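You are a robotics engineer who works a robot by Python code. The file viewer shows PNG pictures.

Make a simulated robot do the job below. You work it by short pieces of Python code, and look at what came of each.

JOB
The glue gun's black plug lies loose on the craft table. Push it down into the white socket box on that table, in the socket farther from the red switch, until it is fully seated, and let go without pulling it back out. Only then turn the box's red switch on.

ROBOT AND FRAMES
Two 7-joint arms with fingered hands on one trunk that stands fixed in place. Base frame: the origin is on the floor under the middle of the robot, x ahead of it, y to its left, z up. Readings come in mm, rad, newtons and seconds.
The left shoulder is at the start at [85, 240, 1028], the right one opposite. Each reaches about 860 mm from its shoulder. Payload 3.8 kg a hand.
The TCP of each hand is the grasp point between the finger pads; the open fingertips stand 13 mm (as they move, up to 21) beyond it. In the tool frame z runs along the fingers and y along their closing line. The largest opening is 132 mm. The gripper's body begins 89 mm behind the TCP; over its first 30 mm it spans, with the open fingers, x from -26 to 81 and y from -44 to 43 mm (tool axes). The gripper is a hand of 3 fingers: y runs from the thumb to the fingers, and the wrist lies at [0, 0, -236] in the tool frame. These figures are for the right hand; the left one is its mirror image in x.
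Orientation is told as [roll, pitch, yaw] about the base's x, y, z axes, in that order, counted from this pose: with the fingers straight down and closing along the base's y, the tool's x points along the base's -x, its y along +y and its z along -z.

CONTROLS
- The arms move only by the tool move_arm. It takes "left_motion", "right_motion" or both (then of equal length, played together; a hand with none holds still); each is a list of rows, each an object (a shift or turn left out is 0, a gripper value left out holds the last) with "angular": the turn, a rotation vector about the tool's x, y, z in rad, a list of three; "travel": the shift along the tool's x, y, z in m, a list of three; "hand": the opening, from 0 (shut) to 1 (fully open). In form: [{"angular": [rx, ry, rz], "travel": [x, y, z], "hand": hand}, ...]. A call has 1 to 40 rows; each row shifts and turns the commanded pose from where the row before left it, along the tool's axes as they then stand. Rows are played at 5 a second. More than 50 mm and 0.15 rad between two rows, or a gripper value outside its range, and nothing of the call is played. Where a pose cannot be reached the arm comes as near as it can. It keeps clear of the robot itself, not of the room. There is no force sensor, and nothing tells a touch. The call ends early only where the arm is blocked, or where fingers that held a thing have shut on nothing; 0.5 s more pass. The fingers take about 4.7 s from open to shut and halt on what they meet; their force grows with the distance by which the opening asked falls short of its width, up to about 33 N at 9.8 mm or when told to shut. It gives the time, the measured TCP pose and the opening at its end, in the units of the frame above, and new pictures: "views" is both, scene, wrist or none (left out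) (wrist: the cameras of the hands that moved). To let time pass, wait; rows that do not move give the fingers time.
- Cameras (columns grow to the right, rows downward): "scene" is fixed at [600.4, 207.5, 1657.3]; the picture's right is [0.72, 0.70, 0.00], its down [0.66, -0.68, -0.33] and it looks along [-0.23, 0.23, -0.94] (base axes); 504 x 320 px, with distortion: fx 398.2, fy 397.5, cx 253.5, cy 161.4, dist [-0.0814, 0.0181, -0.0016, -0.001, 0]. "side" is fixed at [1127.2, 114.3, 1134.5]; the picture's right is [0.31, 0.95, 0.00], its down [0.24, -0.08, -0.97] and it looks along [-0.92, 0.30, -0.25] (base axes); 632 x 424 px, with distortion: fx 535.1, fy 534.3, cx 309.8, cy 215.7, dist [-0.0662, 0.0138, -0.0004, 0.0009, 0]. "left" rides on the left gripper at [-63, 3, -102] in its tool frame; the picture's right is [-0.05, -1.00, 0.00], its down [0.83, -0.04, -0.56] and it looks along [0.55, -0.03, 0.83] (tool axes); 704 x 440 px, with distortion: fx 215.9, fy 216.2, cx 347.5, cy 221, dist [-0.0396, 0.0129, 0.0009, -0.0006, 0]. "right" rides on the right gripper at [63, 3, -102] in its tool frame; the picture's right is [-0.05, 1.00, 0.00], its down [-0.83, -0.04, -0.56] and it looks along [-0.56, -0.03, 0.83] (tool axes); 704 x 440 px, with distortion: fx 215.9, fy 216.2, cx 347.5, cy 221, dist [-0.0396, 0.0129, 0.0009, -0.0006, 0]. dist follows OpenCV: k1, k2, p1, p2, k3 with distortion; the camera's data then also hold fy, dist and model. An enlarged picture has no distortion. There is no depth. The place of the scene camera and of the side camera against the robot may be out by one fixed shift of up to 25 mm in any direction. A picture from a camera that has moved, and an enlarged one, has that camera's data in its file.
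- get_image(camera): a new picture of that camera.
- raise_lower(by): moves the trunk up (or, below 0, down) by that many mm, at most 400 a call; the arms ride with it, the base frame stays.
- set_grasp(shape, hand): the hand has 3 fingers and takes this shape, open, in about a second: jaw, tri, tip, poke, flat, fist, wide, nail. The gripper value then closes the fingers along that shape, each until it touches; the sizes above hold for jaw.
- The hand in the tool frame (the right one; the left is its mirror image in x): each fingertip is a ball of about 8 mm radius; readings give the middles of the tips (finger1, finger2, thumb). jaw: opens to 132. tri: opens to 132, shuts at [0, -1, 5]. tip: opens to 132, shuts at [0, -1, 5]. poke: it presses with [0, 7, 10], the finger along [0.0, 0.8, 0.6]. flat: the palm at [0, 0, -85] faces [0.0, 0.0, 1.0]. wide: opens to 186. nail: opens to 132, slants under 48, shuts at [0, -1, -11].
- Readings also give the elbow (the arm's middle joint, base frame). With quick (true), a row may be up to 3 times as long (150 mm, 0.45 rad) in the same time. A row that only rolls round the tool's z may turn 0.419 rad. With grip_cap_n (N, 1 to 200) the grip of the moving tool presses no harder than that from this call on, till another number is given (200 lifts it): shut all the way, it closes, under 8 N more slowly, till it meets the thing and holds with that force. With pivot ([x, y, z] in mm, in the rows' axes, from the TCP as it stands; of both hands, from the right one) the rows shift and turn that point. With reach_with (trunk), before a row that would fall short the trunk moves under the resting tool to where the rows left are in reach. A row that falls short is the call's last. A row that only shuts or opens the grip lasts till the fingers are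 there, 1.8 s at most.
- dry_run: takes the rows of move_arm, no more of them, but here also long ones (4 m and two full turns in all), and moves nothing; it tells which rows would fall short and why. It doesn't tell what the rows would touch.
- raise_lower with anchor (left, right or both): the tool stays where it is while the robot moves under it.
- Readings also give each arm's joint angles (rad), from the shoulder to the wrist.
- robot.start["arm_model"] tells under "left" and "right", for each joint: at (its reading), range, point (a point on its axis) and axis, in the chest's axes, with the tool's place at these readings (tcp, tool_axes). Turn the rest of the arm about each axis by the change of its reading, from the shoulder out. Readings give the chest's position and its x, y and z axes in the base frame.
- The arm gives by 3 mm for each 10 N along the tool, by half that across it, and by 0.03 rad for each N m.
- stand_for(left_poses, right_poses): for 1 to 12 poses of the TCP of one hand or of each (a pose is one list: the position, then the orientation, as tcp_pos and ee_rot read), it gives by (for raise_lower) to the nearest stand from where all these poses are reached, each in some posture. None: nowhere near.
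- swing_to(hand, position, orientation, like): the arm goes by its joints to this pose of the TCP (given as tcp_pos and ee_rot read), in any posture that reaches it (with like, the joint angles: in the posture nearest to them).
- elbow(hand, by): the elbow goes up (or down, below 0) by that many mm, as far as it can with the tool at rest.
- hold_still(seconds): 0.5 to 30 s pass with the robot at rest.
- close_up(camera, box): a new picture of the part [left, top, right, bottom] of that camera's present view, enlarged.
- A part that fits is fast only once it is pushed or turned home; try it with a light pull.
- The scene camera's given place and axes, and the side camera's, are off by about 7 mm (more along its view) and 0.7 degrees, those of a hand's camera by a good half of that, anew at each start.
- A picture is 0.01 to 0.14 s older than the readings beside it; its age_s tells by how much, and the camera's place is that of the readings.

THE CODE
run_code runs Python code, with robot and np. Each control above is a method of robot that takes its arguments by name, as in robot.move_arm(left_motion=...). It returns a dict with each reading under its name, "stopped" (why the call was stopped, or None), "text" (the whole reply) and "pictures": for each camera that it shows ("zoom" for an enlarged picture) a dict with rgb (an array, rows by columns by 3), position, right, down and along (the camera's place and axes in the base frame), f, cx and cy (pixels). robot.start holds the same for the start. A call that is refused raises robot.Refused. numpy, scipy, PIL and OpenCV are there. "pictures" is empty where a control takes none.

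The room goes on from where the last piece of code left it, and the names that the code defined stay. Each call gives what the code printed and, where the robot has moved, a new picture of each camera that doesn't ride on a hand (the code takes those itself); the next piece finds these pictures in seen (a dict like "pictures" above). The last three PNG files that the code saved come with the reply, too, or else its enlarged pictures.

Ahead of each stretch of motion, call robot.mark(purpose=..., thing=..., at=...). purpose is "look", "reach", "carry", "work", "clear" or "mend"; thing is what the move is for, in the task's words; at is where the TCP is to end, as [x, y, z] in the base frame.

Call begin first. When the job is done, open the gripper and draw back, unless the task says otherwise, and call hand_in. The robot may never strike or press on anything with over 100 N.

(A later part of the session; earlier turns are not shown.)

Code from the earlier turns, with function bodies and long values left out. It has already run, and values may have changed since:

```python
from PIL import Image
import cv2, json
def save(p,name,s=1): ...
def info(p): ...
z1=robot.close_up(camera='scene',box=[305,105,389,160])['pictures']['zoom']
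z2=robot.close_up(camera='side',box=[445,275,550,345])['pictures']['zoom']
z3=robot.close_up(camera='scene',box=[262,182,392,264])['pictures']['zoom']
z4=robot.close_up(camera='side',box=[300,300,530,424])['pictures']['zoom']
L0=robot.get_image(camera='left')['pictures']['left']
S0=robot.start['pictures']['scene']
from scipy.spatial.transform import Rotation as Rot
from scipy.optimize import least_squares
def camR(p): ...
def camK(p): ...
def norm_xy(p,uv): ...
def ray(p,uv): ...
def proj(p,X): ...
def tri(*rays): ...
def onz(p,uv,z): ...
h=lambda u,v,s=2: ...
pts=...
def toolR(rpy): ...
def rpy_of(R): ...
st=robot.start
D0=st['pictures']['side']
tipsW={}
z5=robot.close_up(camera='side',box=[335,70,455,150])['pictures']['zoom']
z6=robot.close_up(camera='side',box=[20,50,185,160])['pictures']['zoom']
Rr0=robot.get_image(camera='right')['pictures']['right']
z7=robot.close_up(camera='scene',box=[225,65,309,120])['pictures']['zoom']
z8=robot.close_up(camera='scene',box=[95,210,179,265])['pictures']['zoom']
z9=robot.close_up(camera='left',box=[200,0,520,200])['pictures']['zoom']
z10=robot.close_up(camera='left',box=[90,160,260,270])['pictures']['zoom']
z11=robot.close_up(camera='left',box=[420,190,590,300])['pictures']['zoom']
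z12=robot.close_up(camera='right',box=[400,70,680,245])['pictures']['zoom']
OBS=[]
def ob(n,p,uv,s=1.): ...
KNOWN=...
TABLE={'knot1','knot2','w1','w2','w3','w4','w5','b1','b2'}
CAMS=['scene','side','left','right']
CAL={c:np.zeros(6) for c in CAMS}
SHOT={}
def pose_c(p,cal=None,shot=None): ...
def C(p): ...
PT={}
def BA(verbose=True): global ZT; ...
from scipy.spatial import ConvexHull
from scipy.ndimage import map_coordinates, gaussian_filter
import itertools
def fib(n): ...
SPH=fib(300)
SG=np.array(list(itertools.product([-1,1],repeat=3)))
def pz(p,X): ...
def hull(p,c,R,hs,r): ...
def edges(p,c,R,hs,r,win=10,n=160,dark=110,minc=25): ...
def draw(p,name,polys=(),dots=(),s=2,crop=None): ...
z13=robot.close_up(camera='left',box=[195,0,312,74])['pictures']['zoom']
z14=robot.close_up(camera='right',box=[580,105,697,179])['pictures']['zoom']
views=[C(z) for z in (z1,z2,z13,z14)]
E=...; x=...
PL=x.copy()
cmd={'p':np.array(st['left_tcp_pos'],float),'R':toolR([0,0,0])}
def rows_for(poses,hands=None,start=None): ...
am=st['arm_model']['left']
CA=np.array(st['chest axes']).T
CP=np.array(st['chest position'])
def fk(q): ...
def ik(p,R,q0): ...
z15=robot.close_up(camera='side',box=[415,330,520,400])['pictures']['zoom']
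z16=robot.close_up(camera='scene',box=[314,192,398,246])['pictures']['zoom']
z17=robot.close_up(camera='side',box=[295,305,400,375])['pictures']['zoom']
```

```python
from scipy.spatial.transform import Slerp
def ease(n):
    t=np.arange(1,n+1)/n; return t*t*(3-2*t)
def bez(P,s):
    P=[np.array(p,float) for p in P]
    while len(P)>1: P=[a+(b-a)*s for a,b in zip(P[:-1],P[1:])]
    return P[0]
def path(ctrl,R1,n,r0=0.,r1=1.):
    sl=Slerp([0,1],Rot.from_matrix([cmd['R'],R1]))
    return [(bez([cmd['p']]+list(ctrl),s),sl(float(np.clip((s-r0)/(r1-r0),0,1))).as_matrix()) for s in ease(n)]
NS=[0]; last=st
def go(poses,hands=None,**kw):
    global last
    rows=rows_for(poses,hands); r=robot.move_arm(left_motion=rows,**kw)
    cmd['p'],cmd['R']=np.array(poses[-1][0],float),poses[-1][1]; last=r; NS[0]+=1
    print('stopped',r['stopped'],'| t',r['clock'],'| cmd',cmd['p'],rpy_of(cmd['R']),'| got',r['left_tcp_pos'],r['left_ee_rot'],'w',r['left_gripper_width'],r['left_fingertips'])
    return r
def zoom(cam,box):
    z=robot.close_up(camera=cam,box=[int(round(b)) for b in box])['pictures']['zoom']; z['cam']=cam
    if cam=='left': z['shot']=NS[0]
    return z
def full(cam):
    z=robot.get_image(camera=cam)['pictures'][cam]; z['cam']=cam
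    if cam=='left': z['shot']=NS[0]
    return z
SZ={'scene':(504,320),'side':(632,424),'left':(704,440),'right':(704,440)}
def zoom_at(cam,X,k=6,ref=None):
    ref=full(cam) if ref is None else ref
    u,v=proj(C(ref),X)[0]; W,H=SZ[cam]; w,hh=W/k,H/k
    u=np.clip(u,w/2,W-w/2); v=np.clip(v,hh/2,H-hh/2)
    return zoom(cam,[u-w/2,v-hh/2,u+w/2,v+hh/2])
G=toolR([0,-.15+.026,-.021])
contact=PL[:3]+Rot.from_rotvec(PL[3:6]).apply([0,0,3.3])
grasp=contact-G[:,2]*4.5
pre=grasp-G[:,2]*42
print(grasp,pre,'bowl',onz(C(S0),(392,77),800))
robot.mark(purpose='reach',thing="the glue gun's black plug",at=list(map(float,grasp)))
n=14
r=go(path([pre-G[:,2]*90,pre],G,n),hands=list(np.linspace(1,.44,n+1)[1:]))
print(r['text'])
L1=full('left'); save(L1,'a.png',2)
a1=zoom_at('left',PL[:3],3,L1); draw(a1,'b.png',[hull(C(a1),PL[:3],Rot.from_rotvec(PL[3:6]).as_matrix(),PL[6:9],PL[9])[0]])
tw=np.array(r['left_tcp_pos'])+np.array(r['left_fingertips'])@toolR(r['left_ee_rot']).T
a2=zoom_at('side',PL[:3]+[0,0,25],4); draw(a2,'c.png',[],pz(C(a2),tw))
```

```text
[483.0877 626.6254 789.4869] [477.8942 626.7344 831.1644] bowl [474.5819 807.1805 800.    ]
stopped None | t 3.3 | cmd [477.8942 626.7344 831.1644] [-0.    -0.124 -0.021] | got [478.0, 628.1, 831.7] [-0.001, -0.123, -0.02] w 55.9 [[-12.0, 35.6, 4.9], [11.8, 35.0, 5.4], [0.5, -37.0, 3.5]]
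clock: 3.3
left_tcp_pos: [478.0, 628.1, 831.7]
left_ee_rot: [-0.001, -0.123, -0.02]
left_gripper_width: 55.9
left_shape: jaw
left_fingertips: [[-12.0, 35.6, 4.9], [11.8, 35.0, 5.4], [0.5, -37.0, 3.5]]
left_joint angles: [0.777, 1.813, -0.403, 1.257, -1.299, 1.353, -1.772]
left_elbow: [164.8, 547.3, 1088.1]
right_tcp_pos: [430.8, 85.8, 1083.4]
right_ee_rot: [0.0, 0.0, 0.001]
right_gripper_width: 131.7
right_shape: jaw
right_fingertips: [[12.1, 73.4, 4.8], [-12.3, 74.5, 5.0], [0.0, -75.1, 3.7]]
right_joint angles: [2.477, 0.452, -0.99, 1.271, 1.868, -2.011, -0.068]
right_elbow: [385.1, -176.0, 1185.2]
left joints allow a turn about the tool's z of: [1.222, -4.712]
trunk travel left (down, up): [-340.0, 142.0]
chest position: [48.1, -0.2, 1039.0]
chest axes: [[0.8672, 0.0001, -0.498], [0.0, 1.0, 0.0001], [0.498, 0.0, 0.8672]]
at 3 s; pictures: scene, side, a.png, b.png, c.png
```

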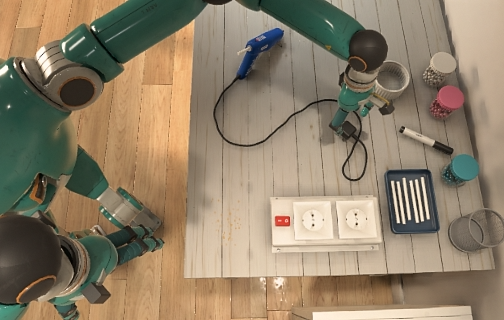

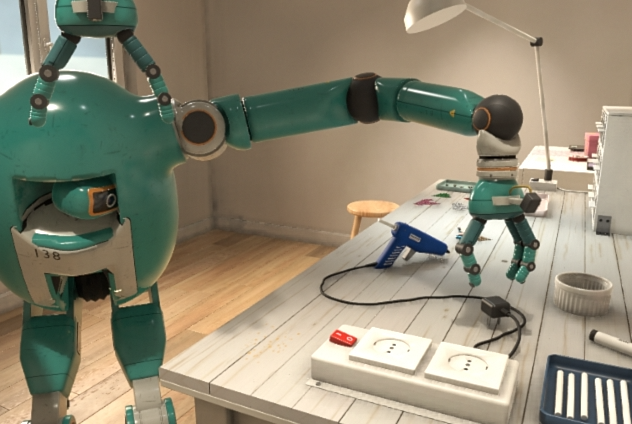

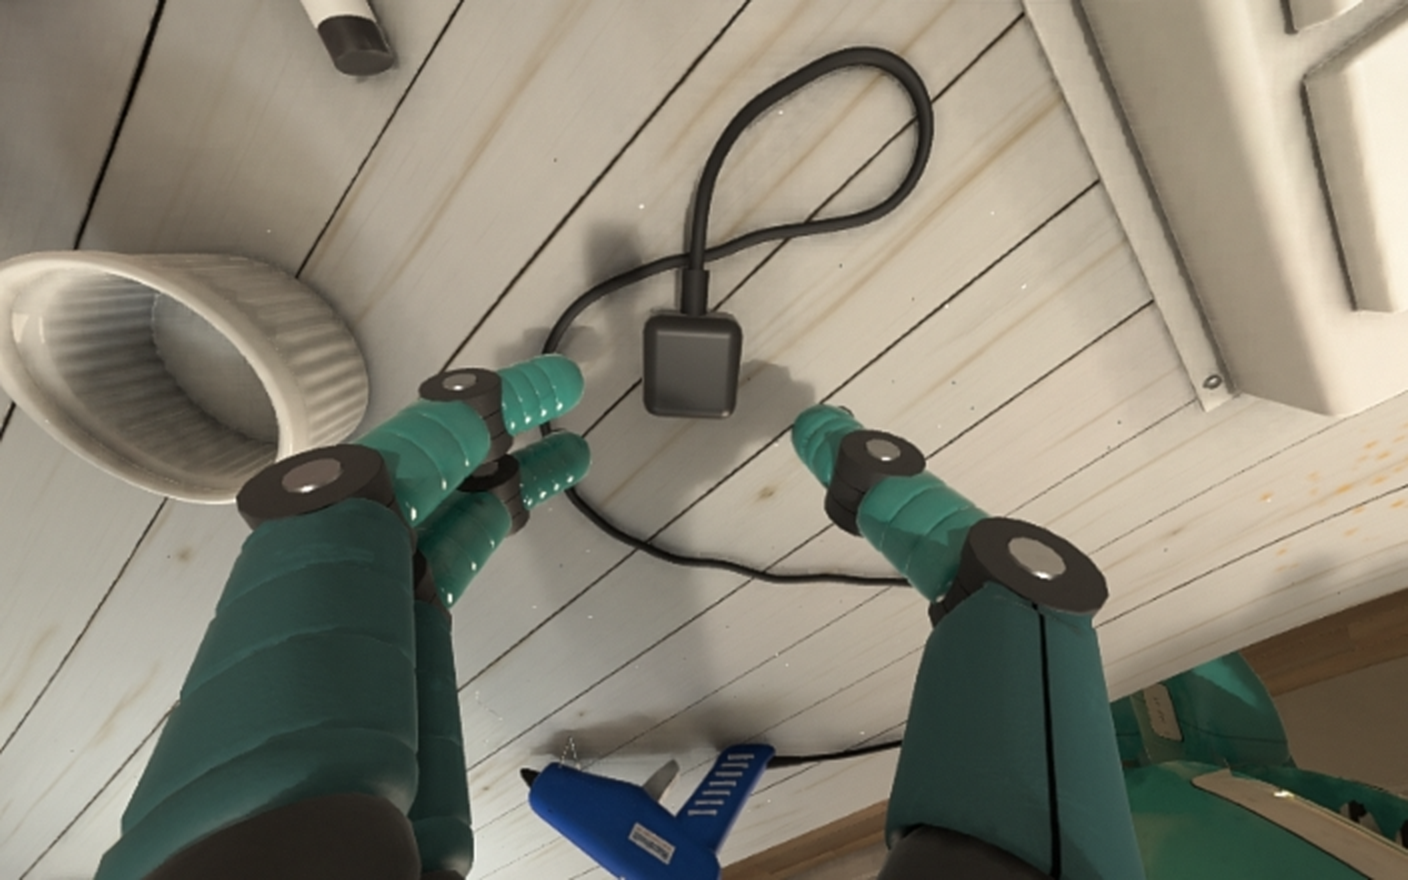

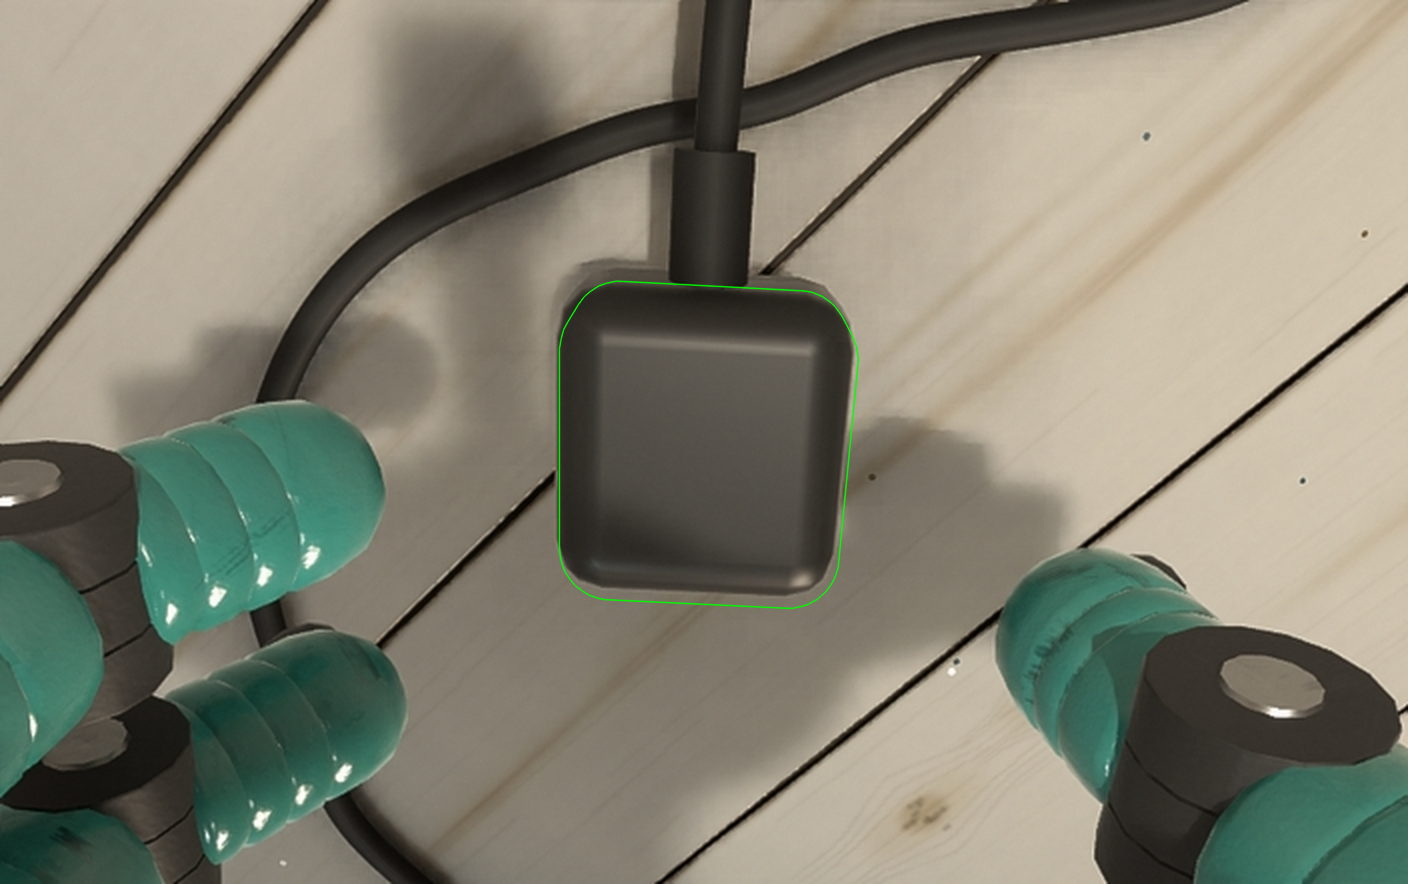

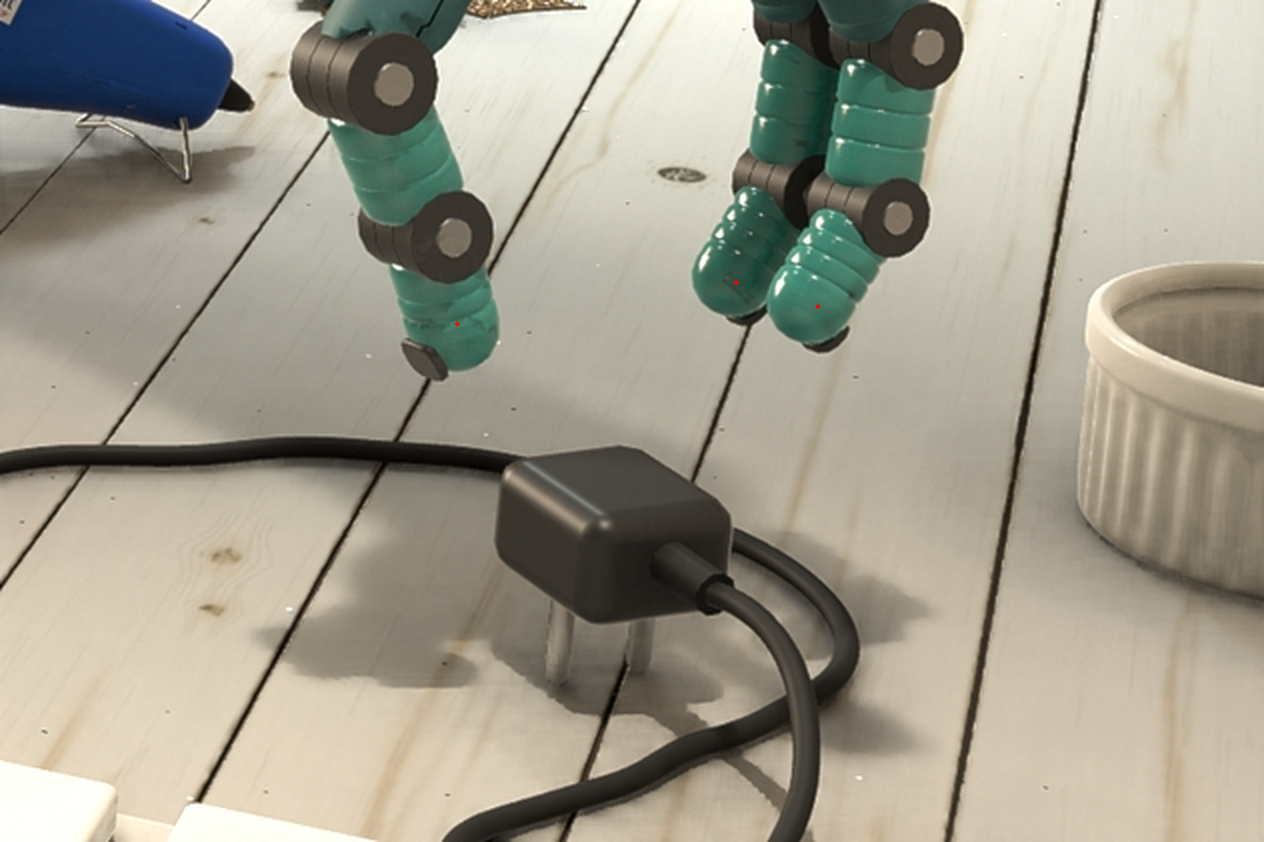

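```python
ob('w1',a1,h(951,671),.6);ob('b1',a1,h(872,477),.6);ob('knot1',a1,h(925,812),2)
ob('b1',z13,h(1010,674),.6);ob('b3',z13,h(1233,183),.6);ob('b3',a1,h(1146,136),.6);ob('b3',z2,h(353,775),.6);ob('b3',z15,h(286,1),1.5)
ob('b4',a1,h(1364,234),.6);ob('b4',z2,h(79,771),.6)
TABLE|={'b3','b4'}
ob('screw3',L1,h(1213,381),.7);ob('w2',L1,h(641,206),.3)
for n_,i,ua,ub in (('1f1',0,(300,488),(809,302)),('1f2',1,(332,706),(731,279)),('1t',2,(1085,638),(451,324))):
    KNOWN[n_]=(tw[i],.8); ob(n_,a1,h(*ua),2); ob(n_,a2,h(*ub),1)
ob('1tc1',a1,h(1273,683),1);ob('1tc1',a2,h(454,238),.7)
ob('1tc2',L1,h(1036,556),.7);ob('1tc2',a2,h(394,84),.7)
ob('1fc1',L1,h(459,380),.5);ob('1fc1',a2,h(899,218),.7)
ob('1fc2',L1,h(312,473),.7);ob('1fc2',a2,h(928,46),.7)
ob('far_h1',z15,h(649,370.5),.5);ob('far_h2',z15,h(609,466),.5);ob('far_h1',z16,h(745,395,3),.5);ob('far_h2',z16,h(762,563,3),.5)
BA()
def fitplug(views,x,free_size=False,wins=(12,7,4),offw=.7):
    x=np.array(x,float); nv=len(views)
    for win in wins:
        E=[edges(p,x[:3],Rot.from_rotvec(x[3:6]).as_matrix(),x[6:9],x[9],win) for p in views]
        xs=x[6:].copy()
        def f(y):
            r=[]
            for i,(p,e) in enumerate(zip(views,E)):
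                V,eq=hull(p,y[:3],Rot.from_rotvec(y[3:6]).as_matrix(),y[6:9],y[9]); r+=list(((e+y[10+2*i:12+2*i])@eq[:,:2].T+eq[:,2]).max(1))
            return np.r_[r,y[10:]*offw,np.tile((y[6:10]-xs)*(0 if free_size else 30),30)]
        res=least_squares(f,np.r_[x,np.zeros(2*nv)],loss='cauchy',f_scale=.6,x_scale='jac'); x=res.x[:10]
    print(res.x,np.median(np.abs(res.fun[:-120])),[len(e) for e in E])
    return x,E
a3=zoom_at('left',PL[:3],5,L1); a4=zoom('side',[445,275,550,345])
views=[C(z) for z in (a3,a4,z1,z13,z14)]
PL,E=fitplug(views,PL,True)
for p,e,n in zip(views,E,'ab'):
    draw(p,n+'.png',[hull(p,PL[:3],Rot.from_rotvec(PL[3:6]).as_matrix(),PL[6:9],PL[9])[0]],e)
Rm=toolR(last['left_ee_rot'])
for n_ in ('1f1','1f2','1t'): print(n_,PT[n_],(PT[n_]-last['left_tcp_pos'])@Rm)
print((PL[:3]-last['left_tcp_pos'])@Rm)
```

```text
cost 392.10362824047246 n 139 table 750.2004892248486 0.4962762240279024
scene [-5.4363  1.9298  6.6267  0.0031 -0.0079  0.0024] [1.4973 1.4955 1.2213 0.0019 0.0017 0.0025]
side [ 3.5907 11.8672 12.2269  0.0059 -0.0056  0.0001] [2.2825 1.6806 1.0569 0.0021 0.0027 0.001 ]
left [ 3.1261 -1.5703  7.0148  0.0073 -0.0074 -0.0003] [0.5515 0.5257 0.4863 0.0019 0.0019 0.0017]
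right [ 1.0531  1.0385 -7.7005  0.0036 -0.0021 -0.0023] [0.7262 0.8804 1.3131 0.0026 0.0018 0.0019]
  big b3 side [139.5999  40.9917]
far_h1 [628.7152 481.9727 791.7173] [0.5948 0.6726 0.5887]
far_h2 [643.8045 467.0029 791.8492] [0.6166 0.7025 0.6098]
far_s [636.2059 474.333  792.1076] [0.6701 0.7471 0.7047]
near_h1 [561.7306 414.4313 792.118 ] [0.6868 0.6266 0.6476]
near_h2 [576.7429 399.3538 792.0337] [0.7938 0.6726 0.7293]
sw_I [517.4697 354.9351 795.7413] [0.7131 0.5265 0.5813]
sw_O [528.6351 365.9367 792.1978] [0.7027 0.5358 0.5881]
[483.4637 627.9792 781.3782  -0.0081   0.0193  -0.0231  17.8901  16.7801  12.01     6.0564  -0.1355   0.1568   0.6296  -0.6404  -0.0303   0.8258   0.3387
  -0.1102  -0.1469   0.6103] 0.18035071213611786 [129, 138, 118, 89, 129]
1f1 [491.3082 662.5135 828.4556] [-12.1239  34.6776   4.7333]
1f2 [468.1824 662.9563 824.9728] [11.2586 34.6583  5.3519]
1t [477.5295 591.6881 827.1851] [  0.2981 -36.4095   4.5488]
[ 0.7503  0.0391 50.6121]
at 3 s; pictures: a.png, b.png
```

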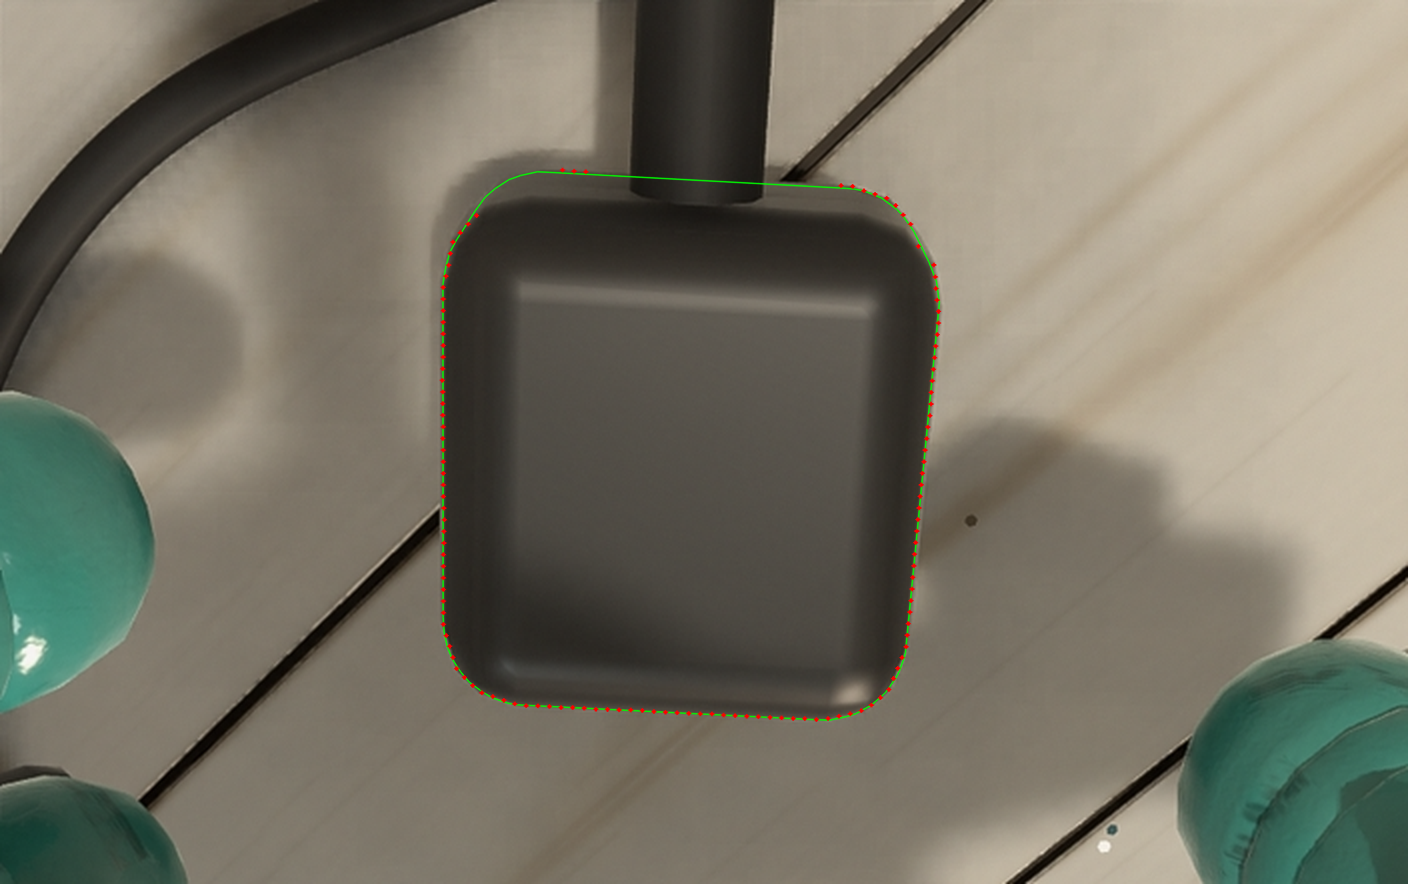

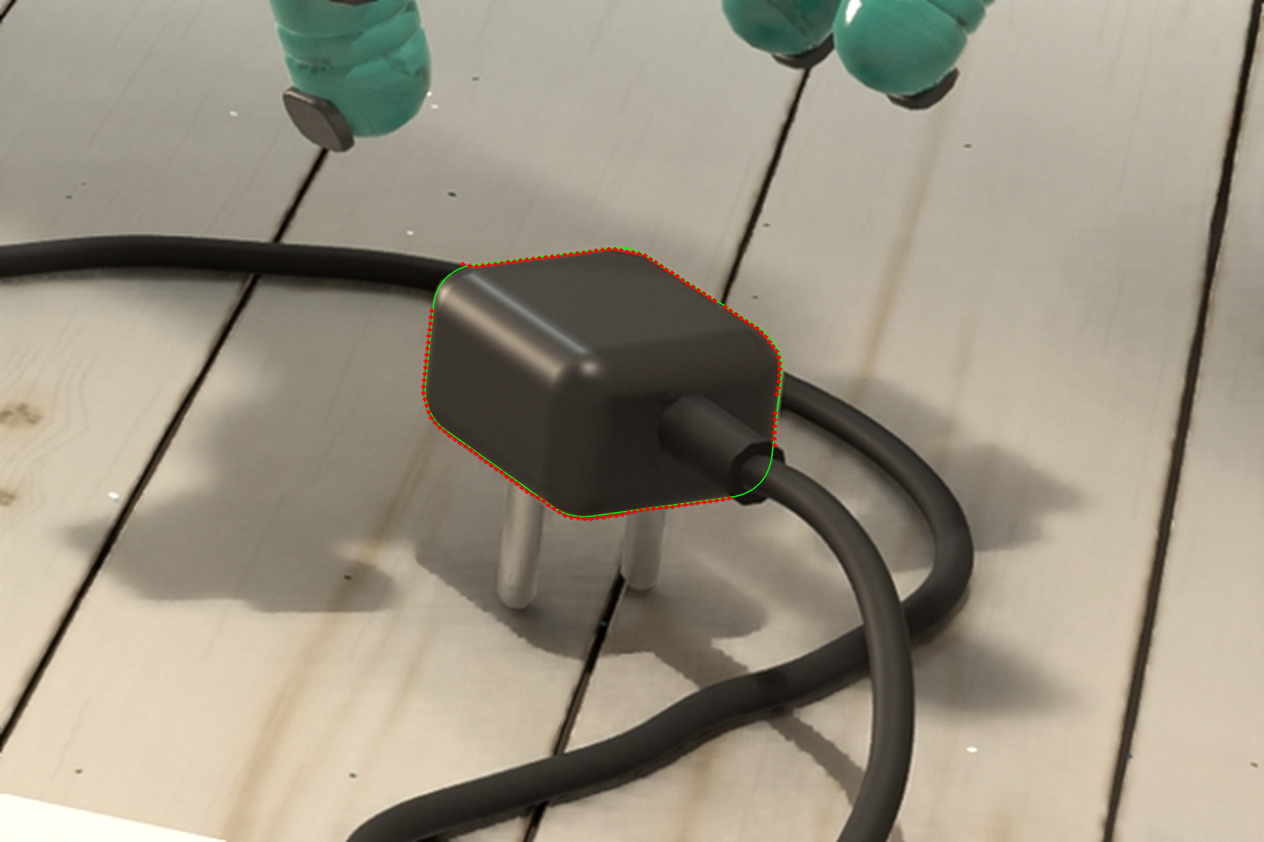

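```python
OBS[:]=[o for o in OBS if not(o[0]=='b3' and o[1] is z15)]
tgt=cmd['p']+cmd['R']@np.array([.3,0,42.1])
robot.mark(purpose='reach',thing="the glue gun's black plug",at=list(map(float,tgt)))
P=path([tgt],cmd['R'],5)
r=go(P+[P[-1]]*2,hands=[.43,.41,.39,.37,.35,0,0])
Rm=toolR(r['left_ee_rot'])
L2=full('left')
b1=zoom_at('left',PL[:3],3.5,L2); b2=zoom('side',[445,265,550,335])
views=[C(b1),C(b2)]
PL2,E=fitplug(views,PL)
for p,e,n in zip(views,E,'ab'):
    draw(p,n+'.png',[hull(p,PL2[:3],Rot.from_rotvec(PL2[3:6]).as_matrix(),PL2[6:9],PL2[9])[0]],e)
print((PL2[:3]-last['left_tcp_pos'])@Rm)
```

```text
stopped None | t 6.0 | cmd [482.8024 626.6313 789.3506] [-0.    -0.124 -0.021] | got [484.4, 627.5, 789.1] [0.001, -0.123, -0.02] w 28.5 [[-12.5, 23.1, 4.9], [12.2, 23.1, 4.6], [-0.3, -22.2, 3.6]]
[483.0395 628.9541 783.2861  -0.0284   0.0265  -0.0229  17.8896  16.7811  12.0101   6.0562  -0.1075  -0.2274  -0.2527  -0.7648] 0.178068177396297 [95, 7]
[2.0921 1.421  5.601 ]
at 6 s; pictures: scene, side, a.png, b.png
```

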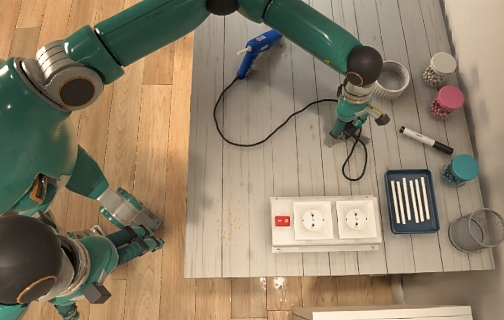

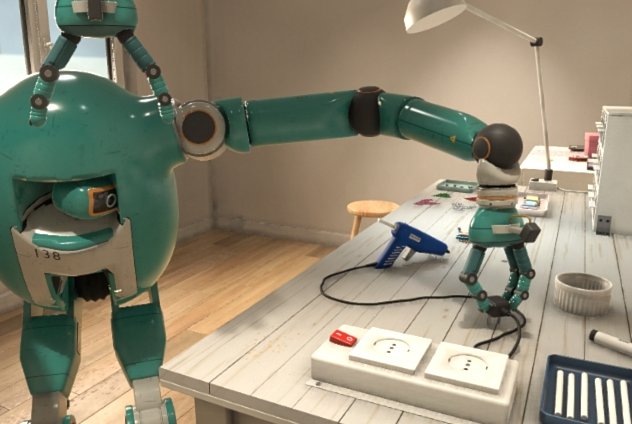

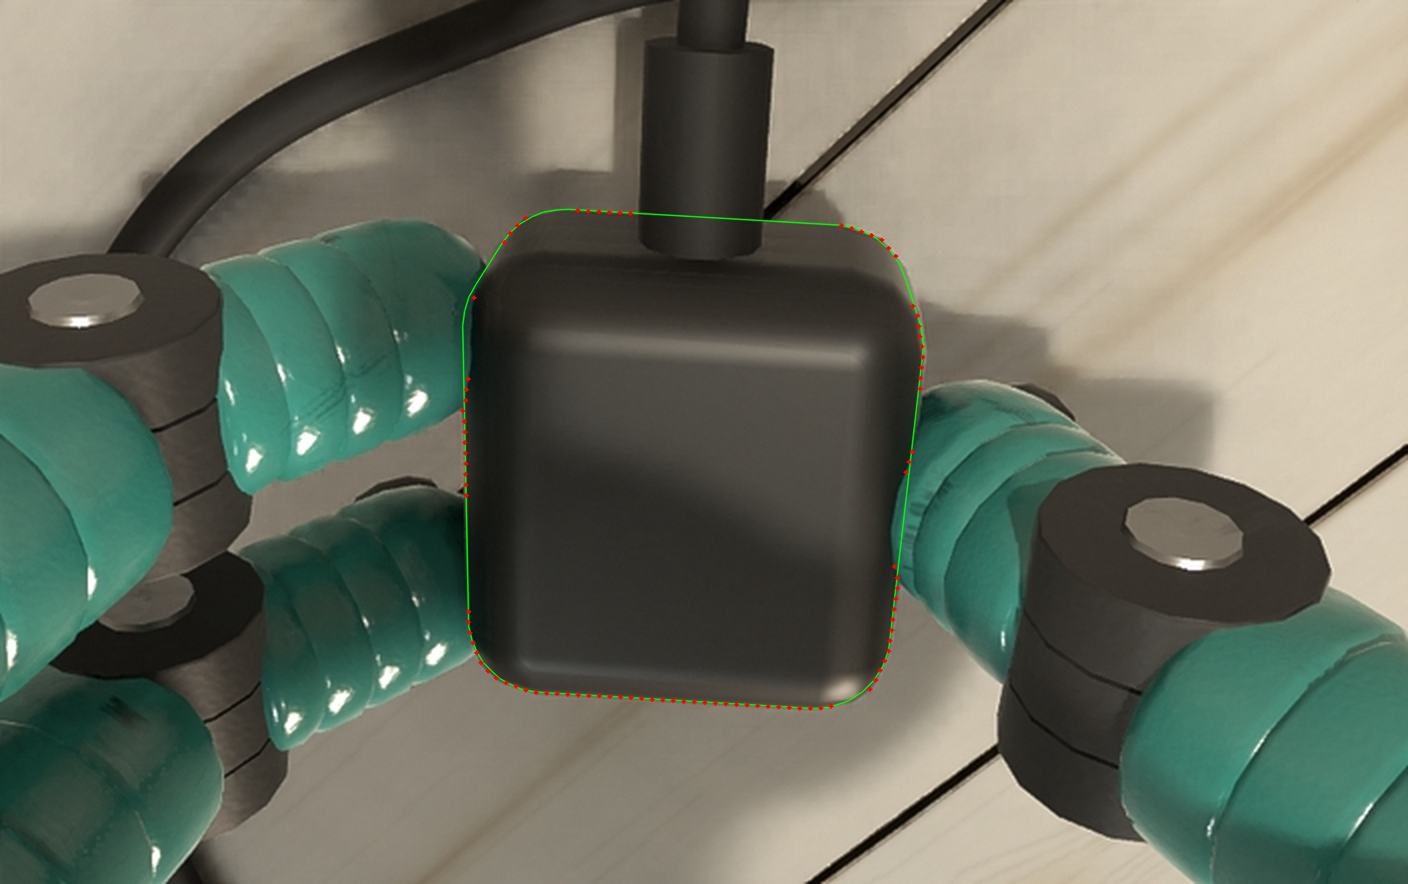

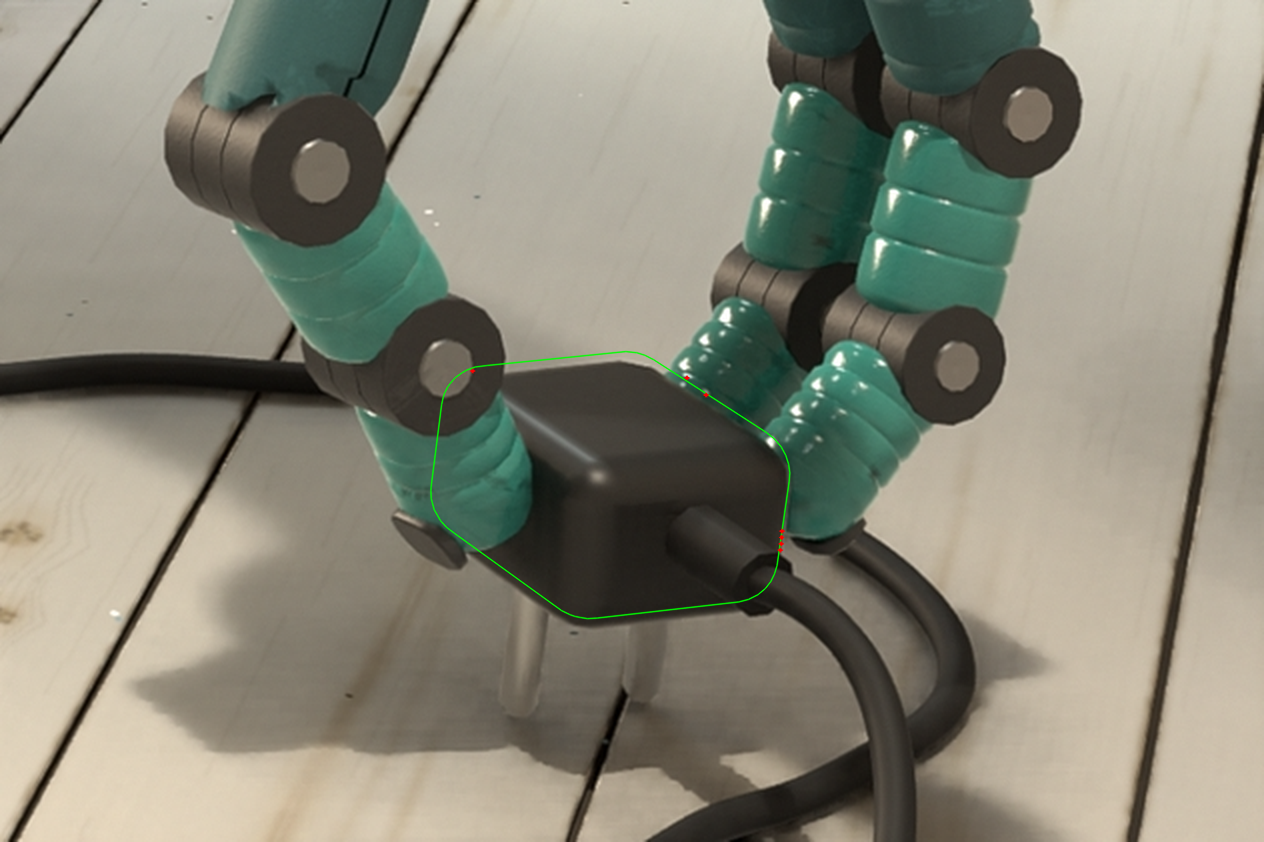

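```python
SOCK=(PT['far_h1']+PT['far_h2'])/2
I=toolR([0,-.146,.7895])
hov=np.array([SOCK[0]-.3,SOCK[1]-.8,856.])
robot.mark(purpose='carry',thing="the glue gun's black plug",at=list(map(float,hov)))
P=path([cmd['p']+[0,0,125],hov+[-8,8,60],hov],I,16,.12,.92)
r=go(P)
L3=full('left'); save(L3,'a.png',2)
c1=zoom('side',[380,270,590,410]); save(c1,'b.png',2)
c2=zoom('scene',[200,60,480,260]); save(c2,'c.png',2)
```

```text
stopped None | t 9.5 | cmd [635.9598 473.6878 856.    ] [ 0.     -0.146   0.7895] | got [635.2, 476.0, 855.2] [-0.002, -0.147, 0.792] w 28.5 [[-12.5, 23.1, 4.9], [12.2, 23.1, 4.6], [-0.3, -22.2, 3.6]]
at 10 s; pictures: scene, side, a.png, b.png, c.png
```

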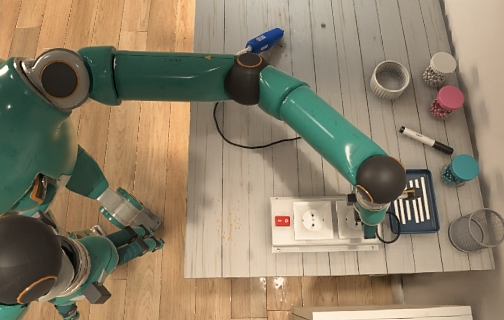

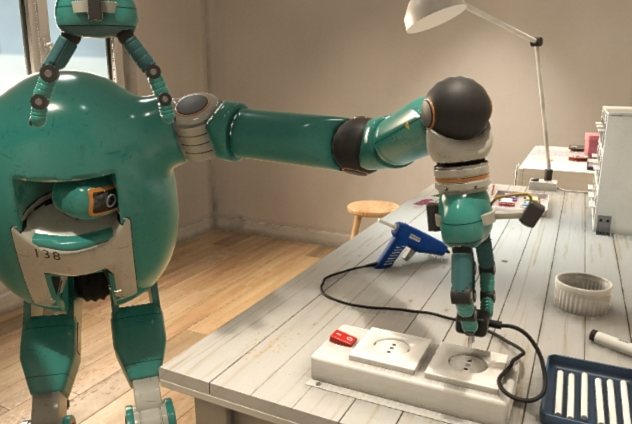

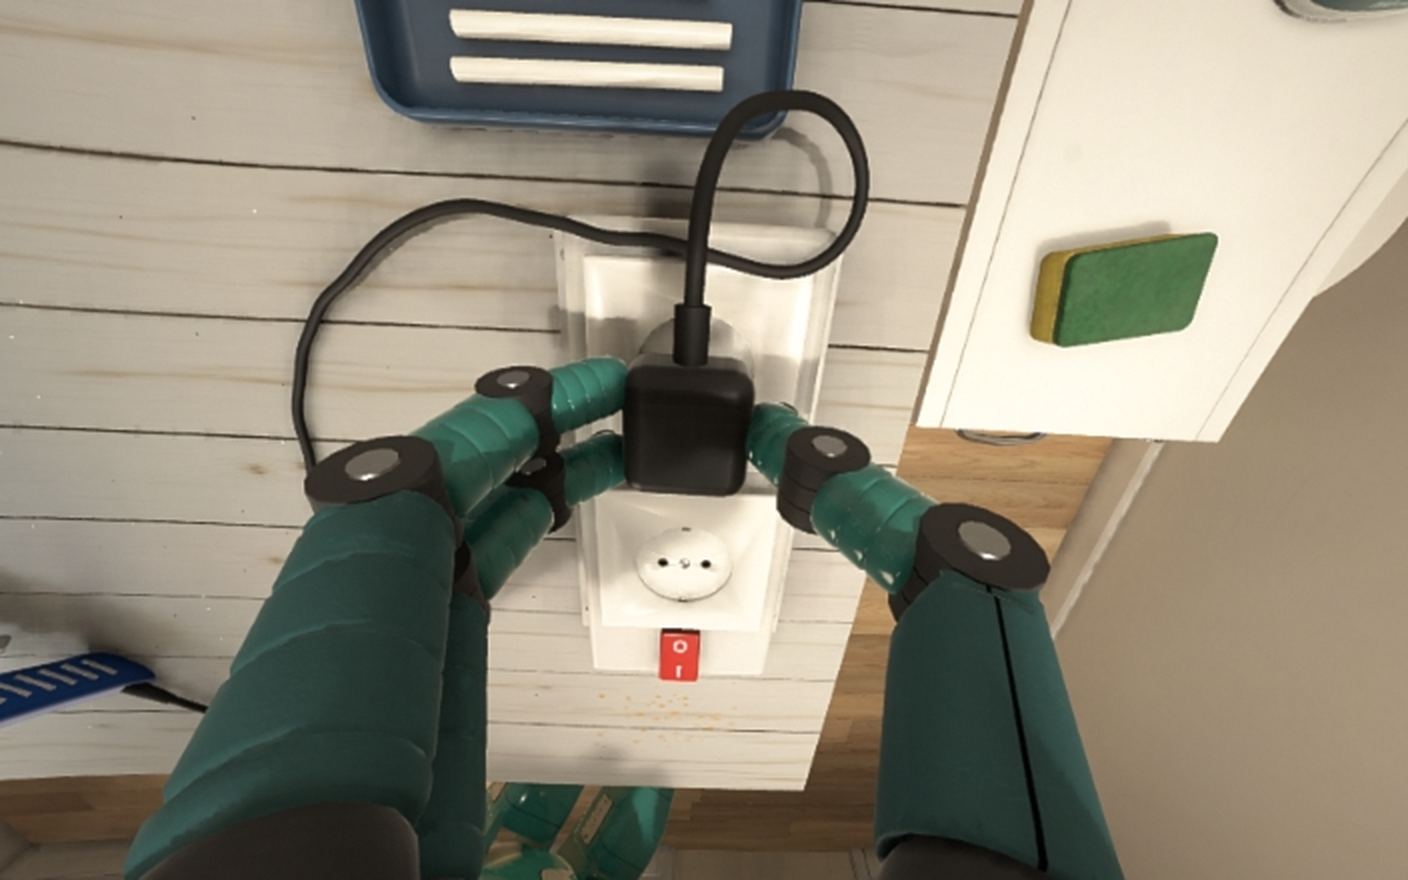

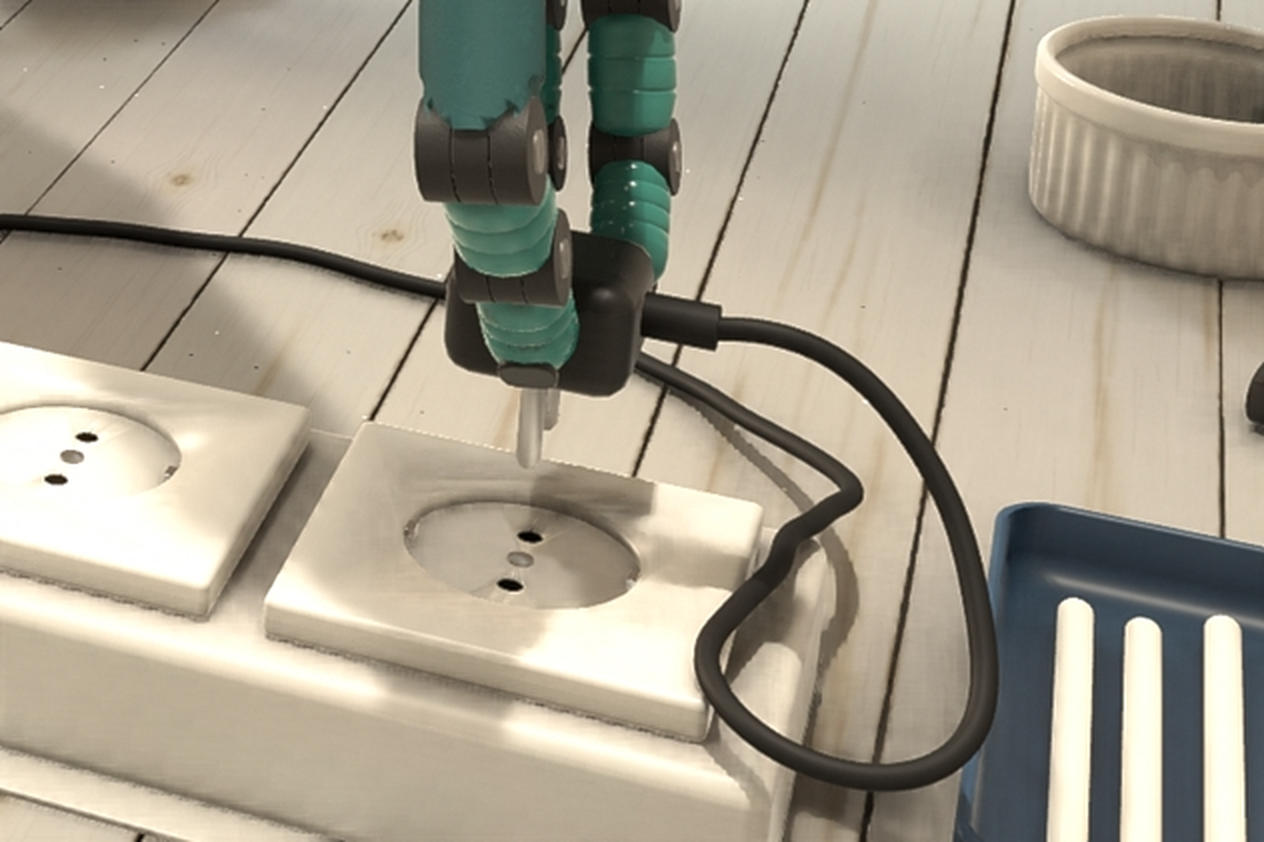

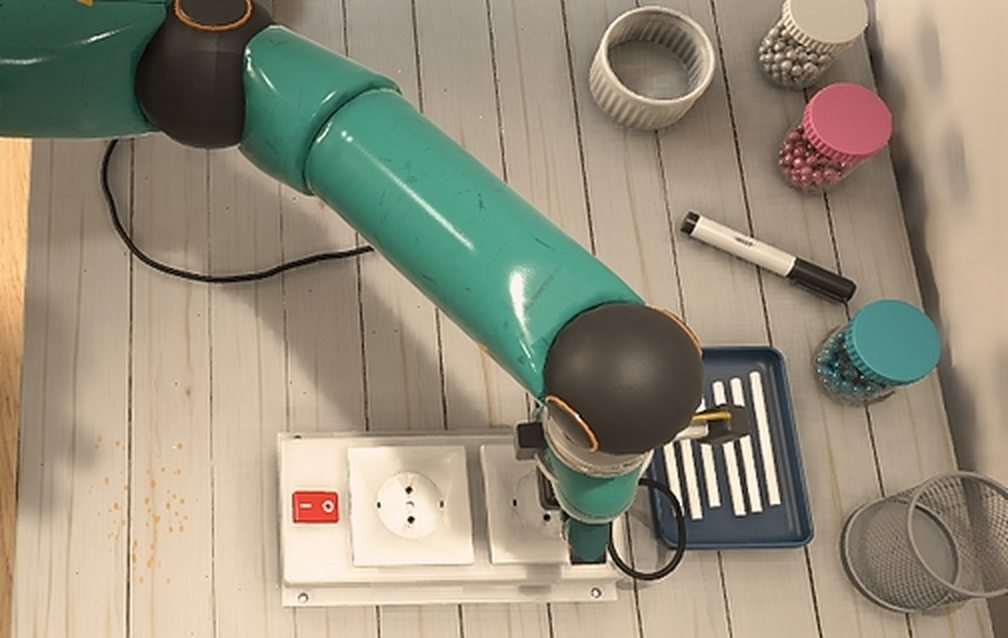

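```python
d1=zoom('side',[418,308,523,378]); save(d1,'a.png',2)
d2=zoom('left',[272,255,412,343]); save(d2,'b.png',2)
d3=zoom('left',[240,120,450,252]); save(d3,'c.png',2)
d4=zoom('scene',[318,192,402,245])
```

```text
at 10 s; pictures: a.png, b.png, c.png
```

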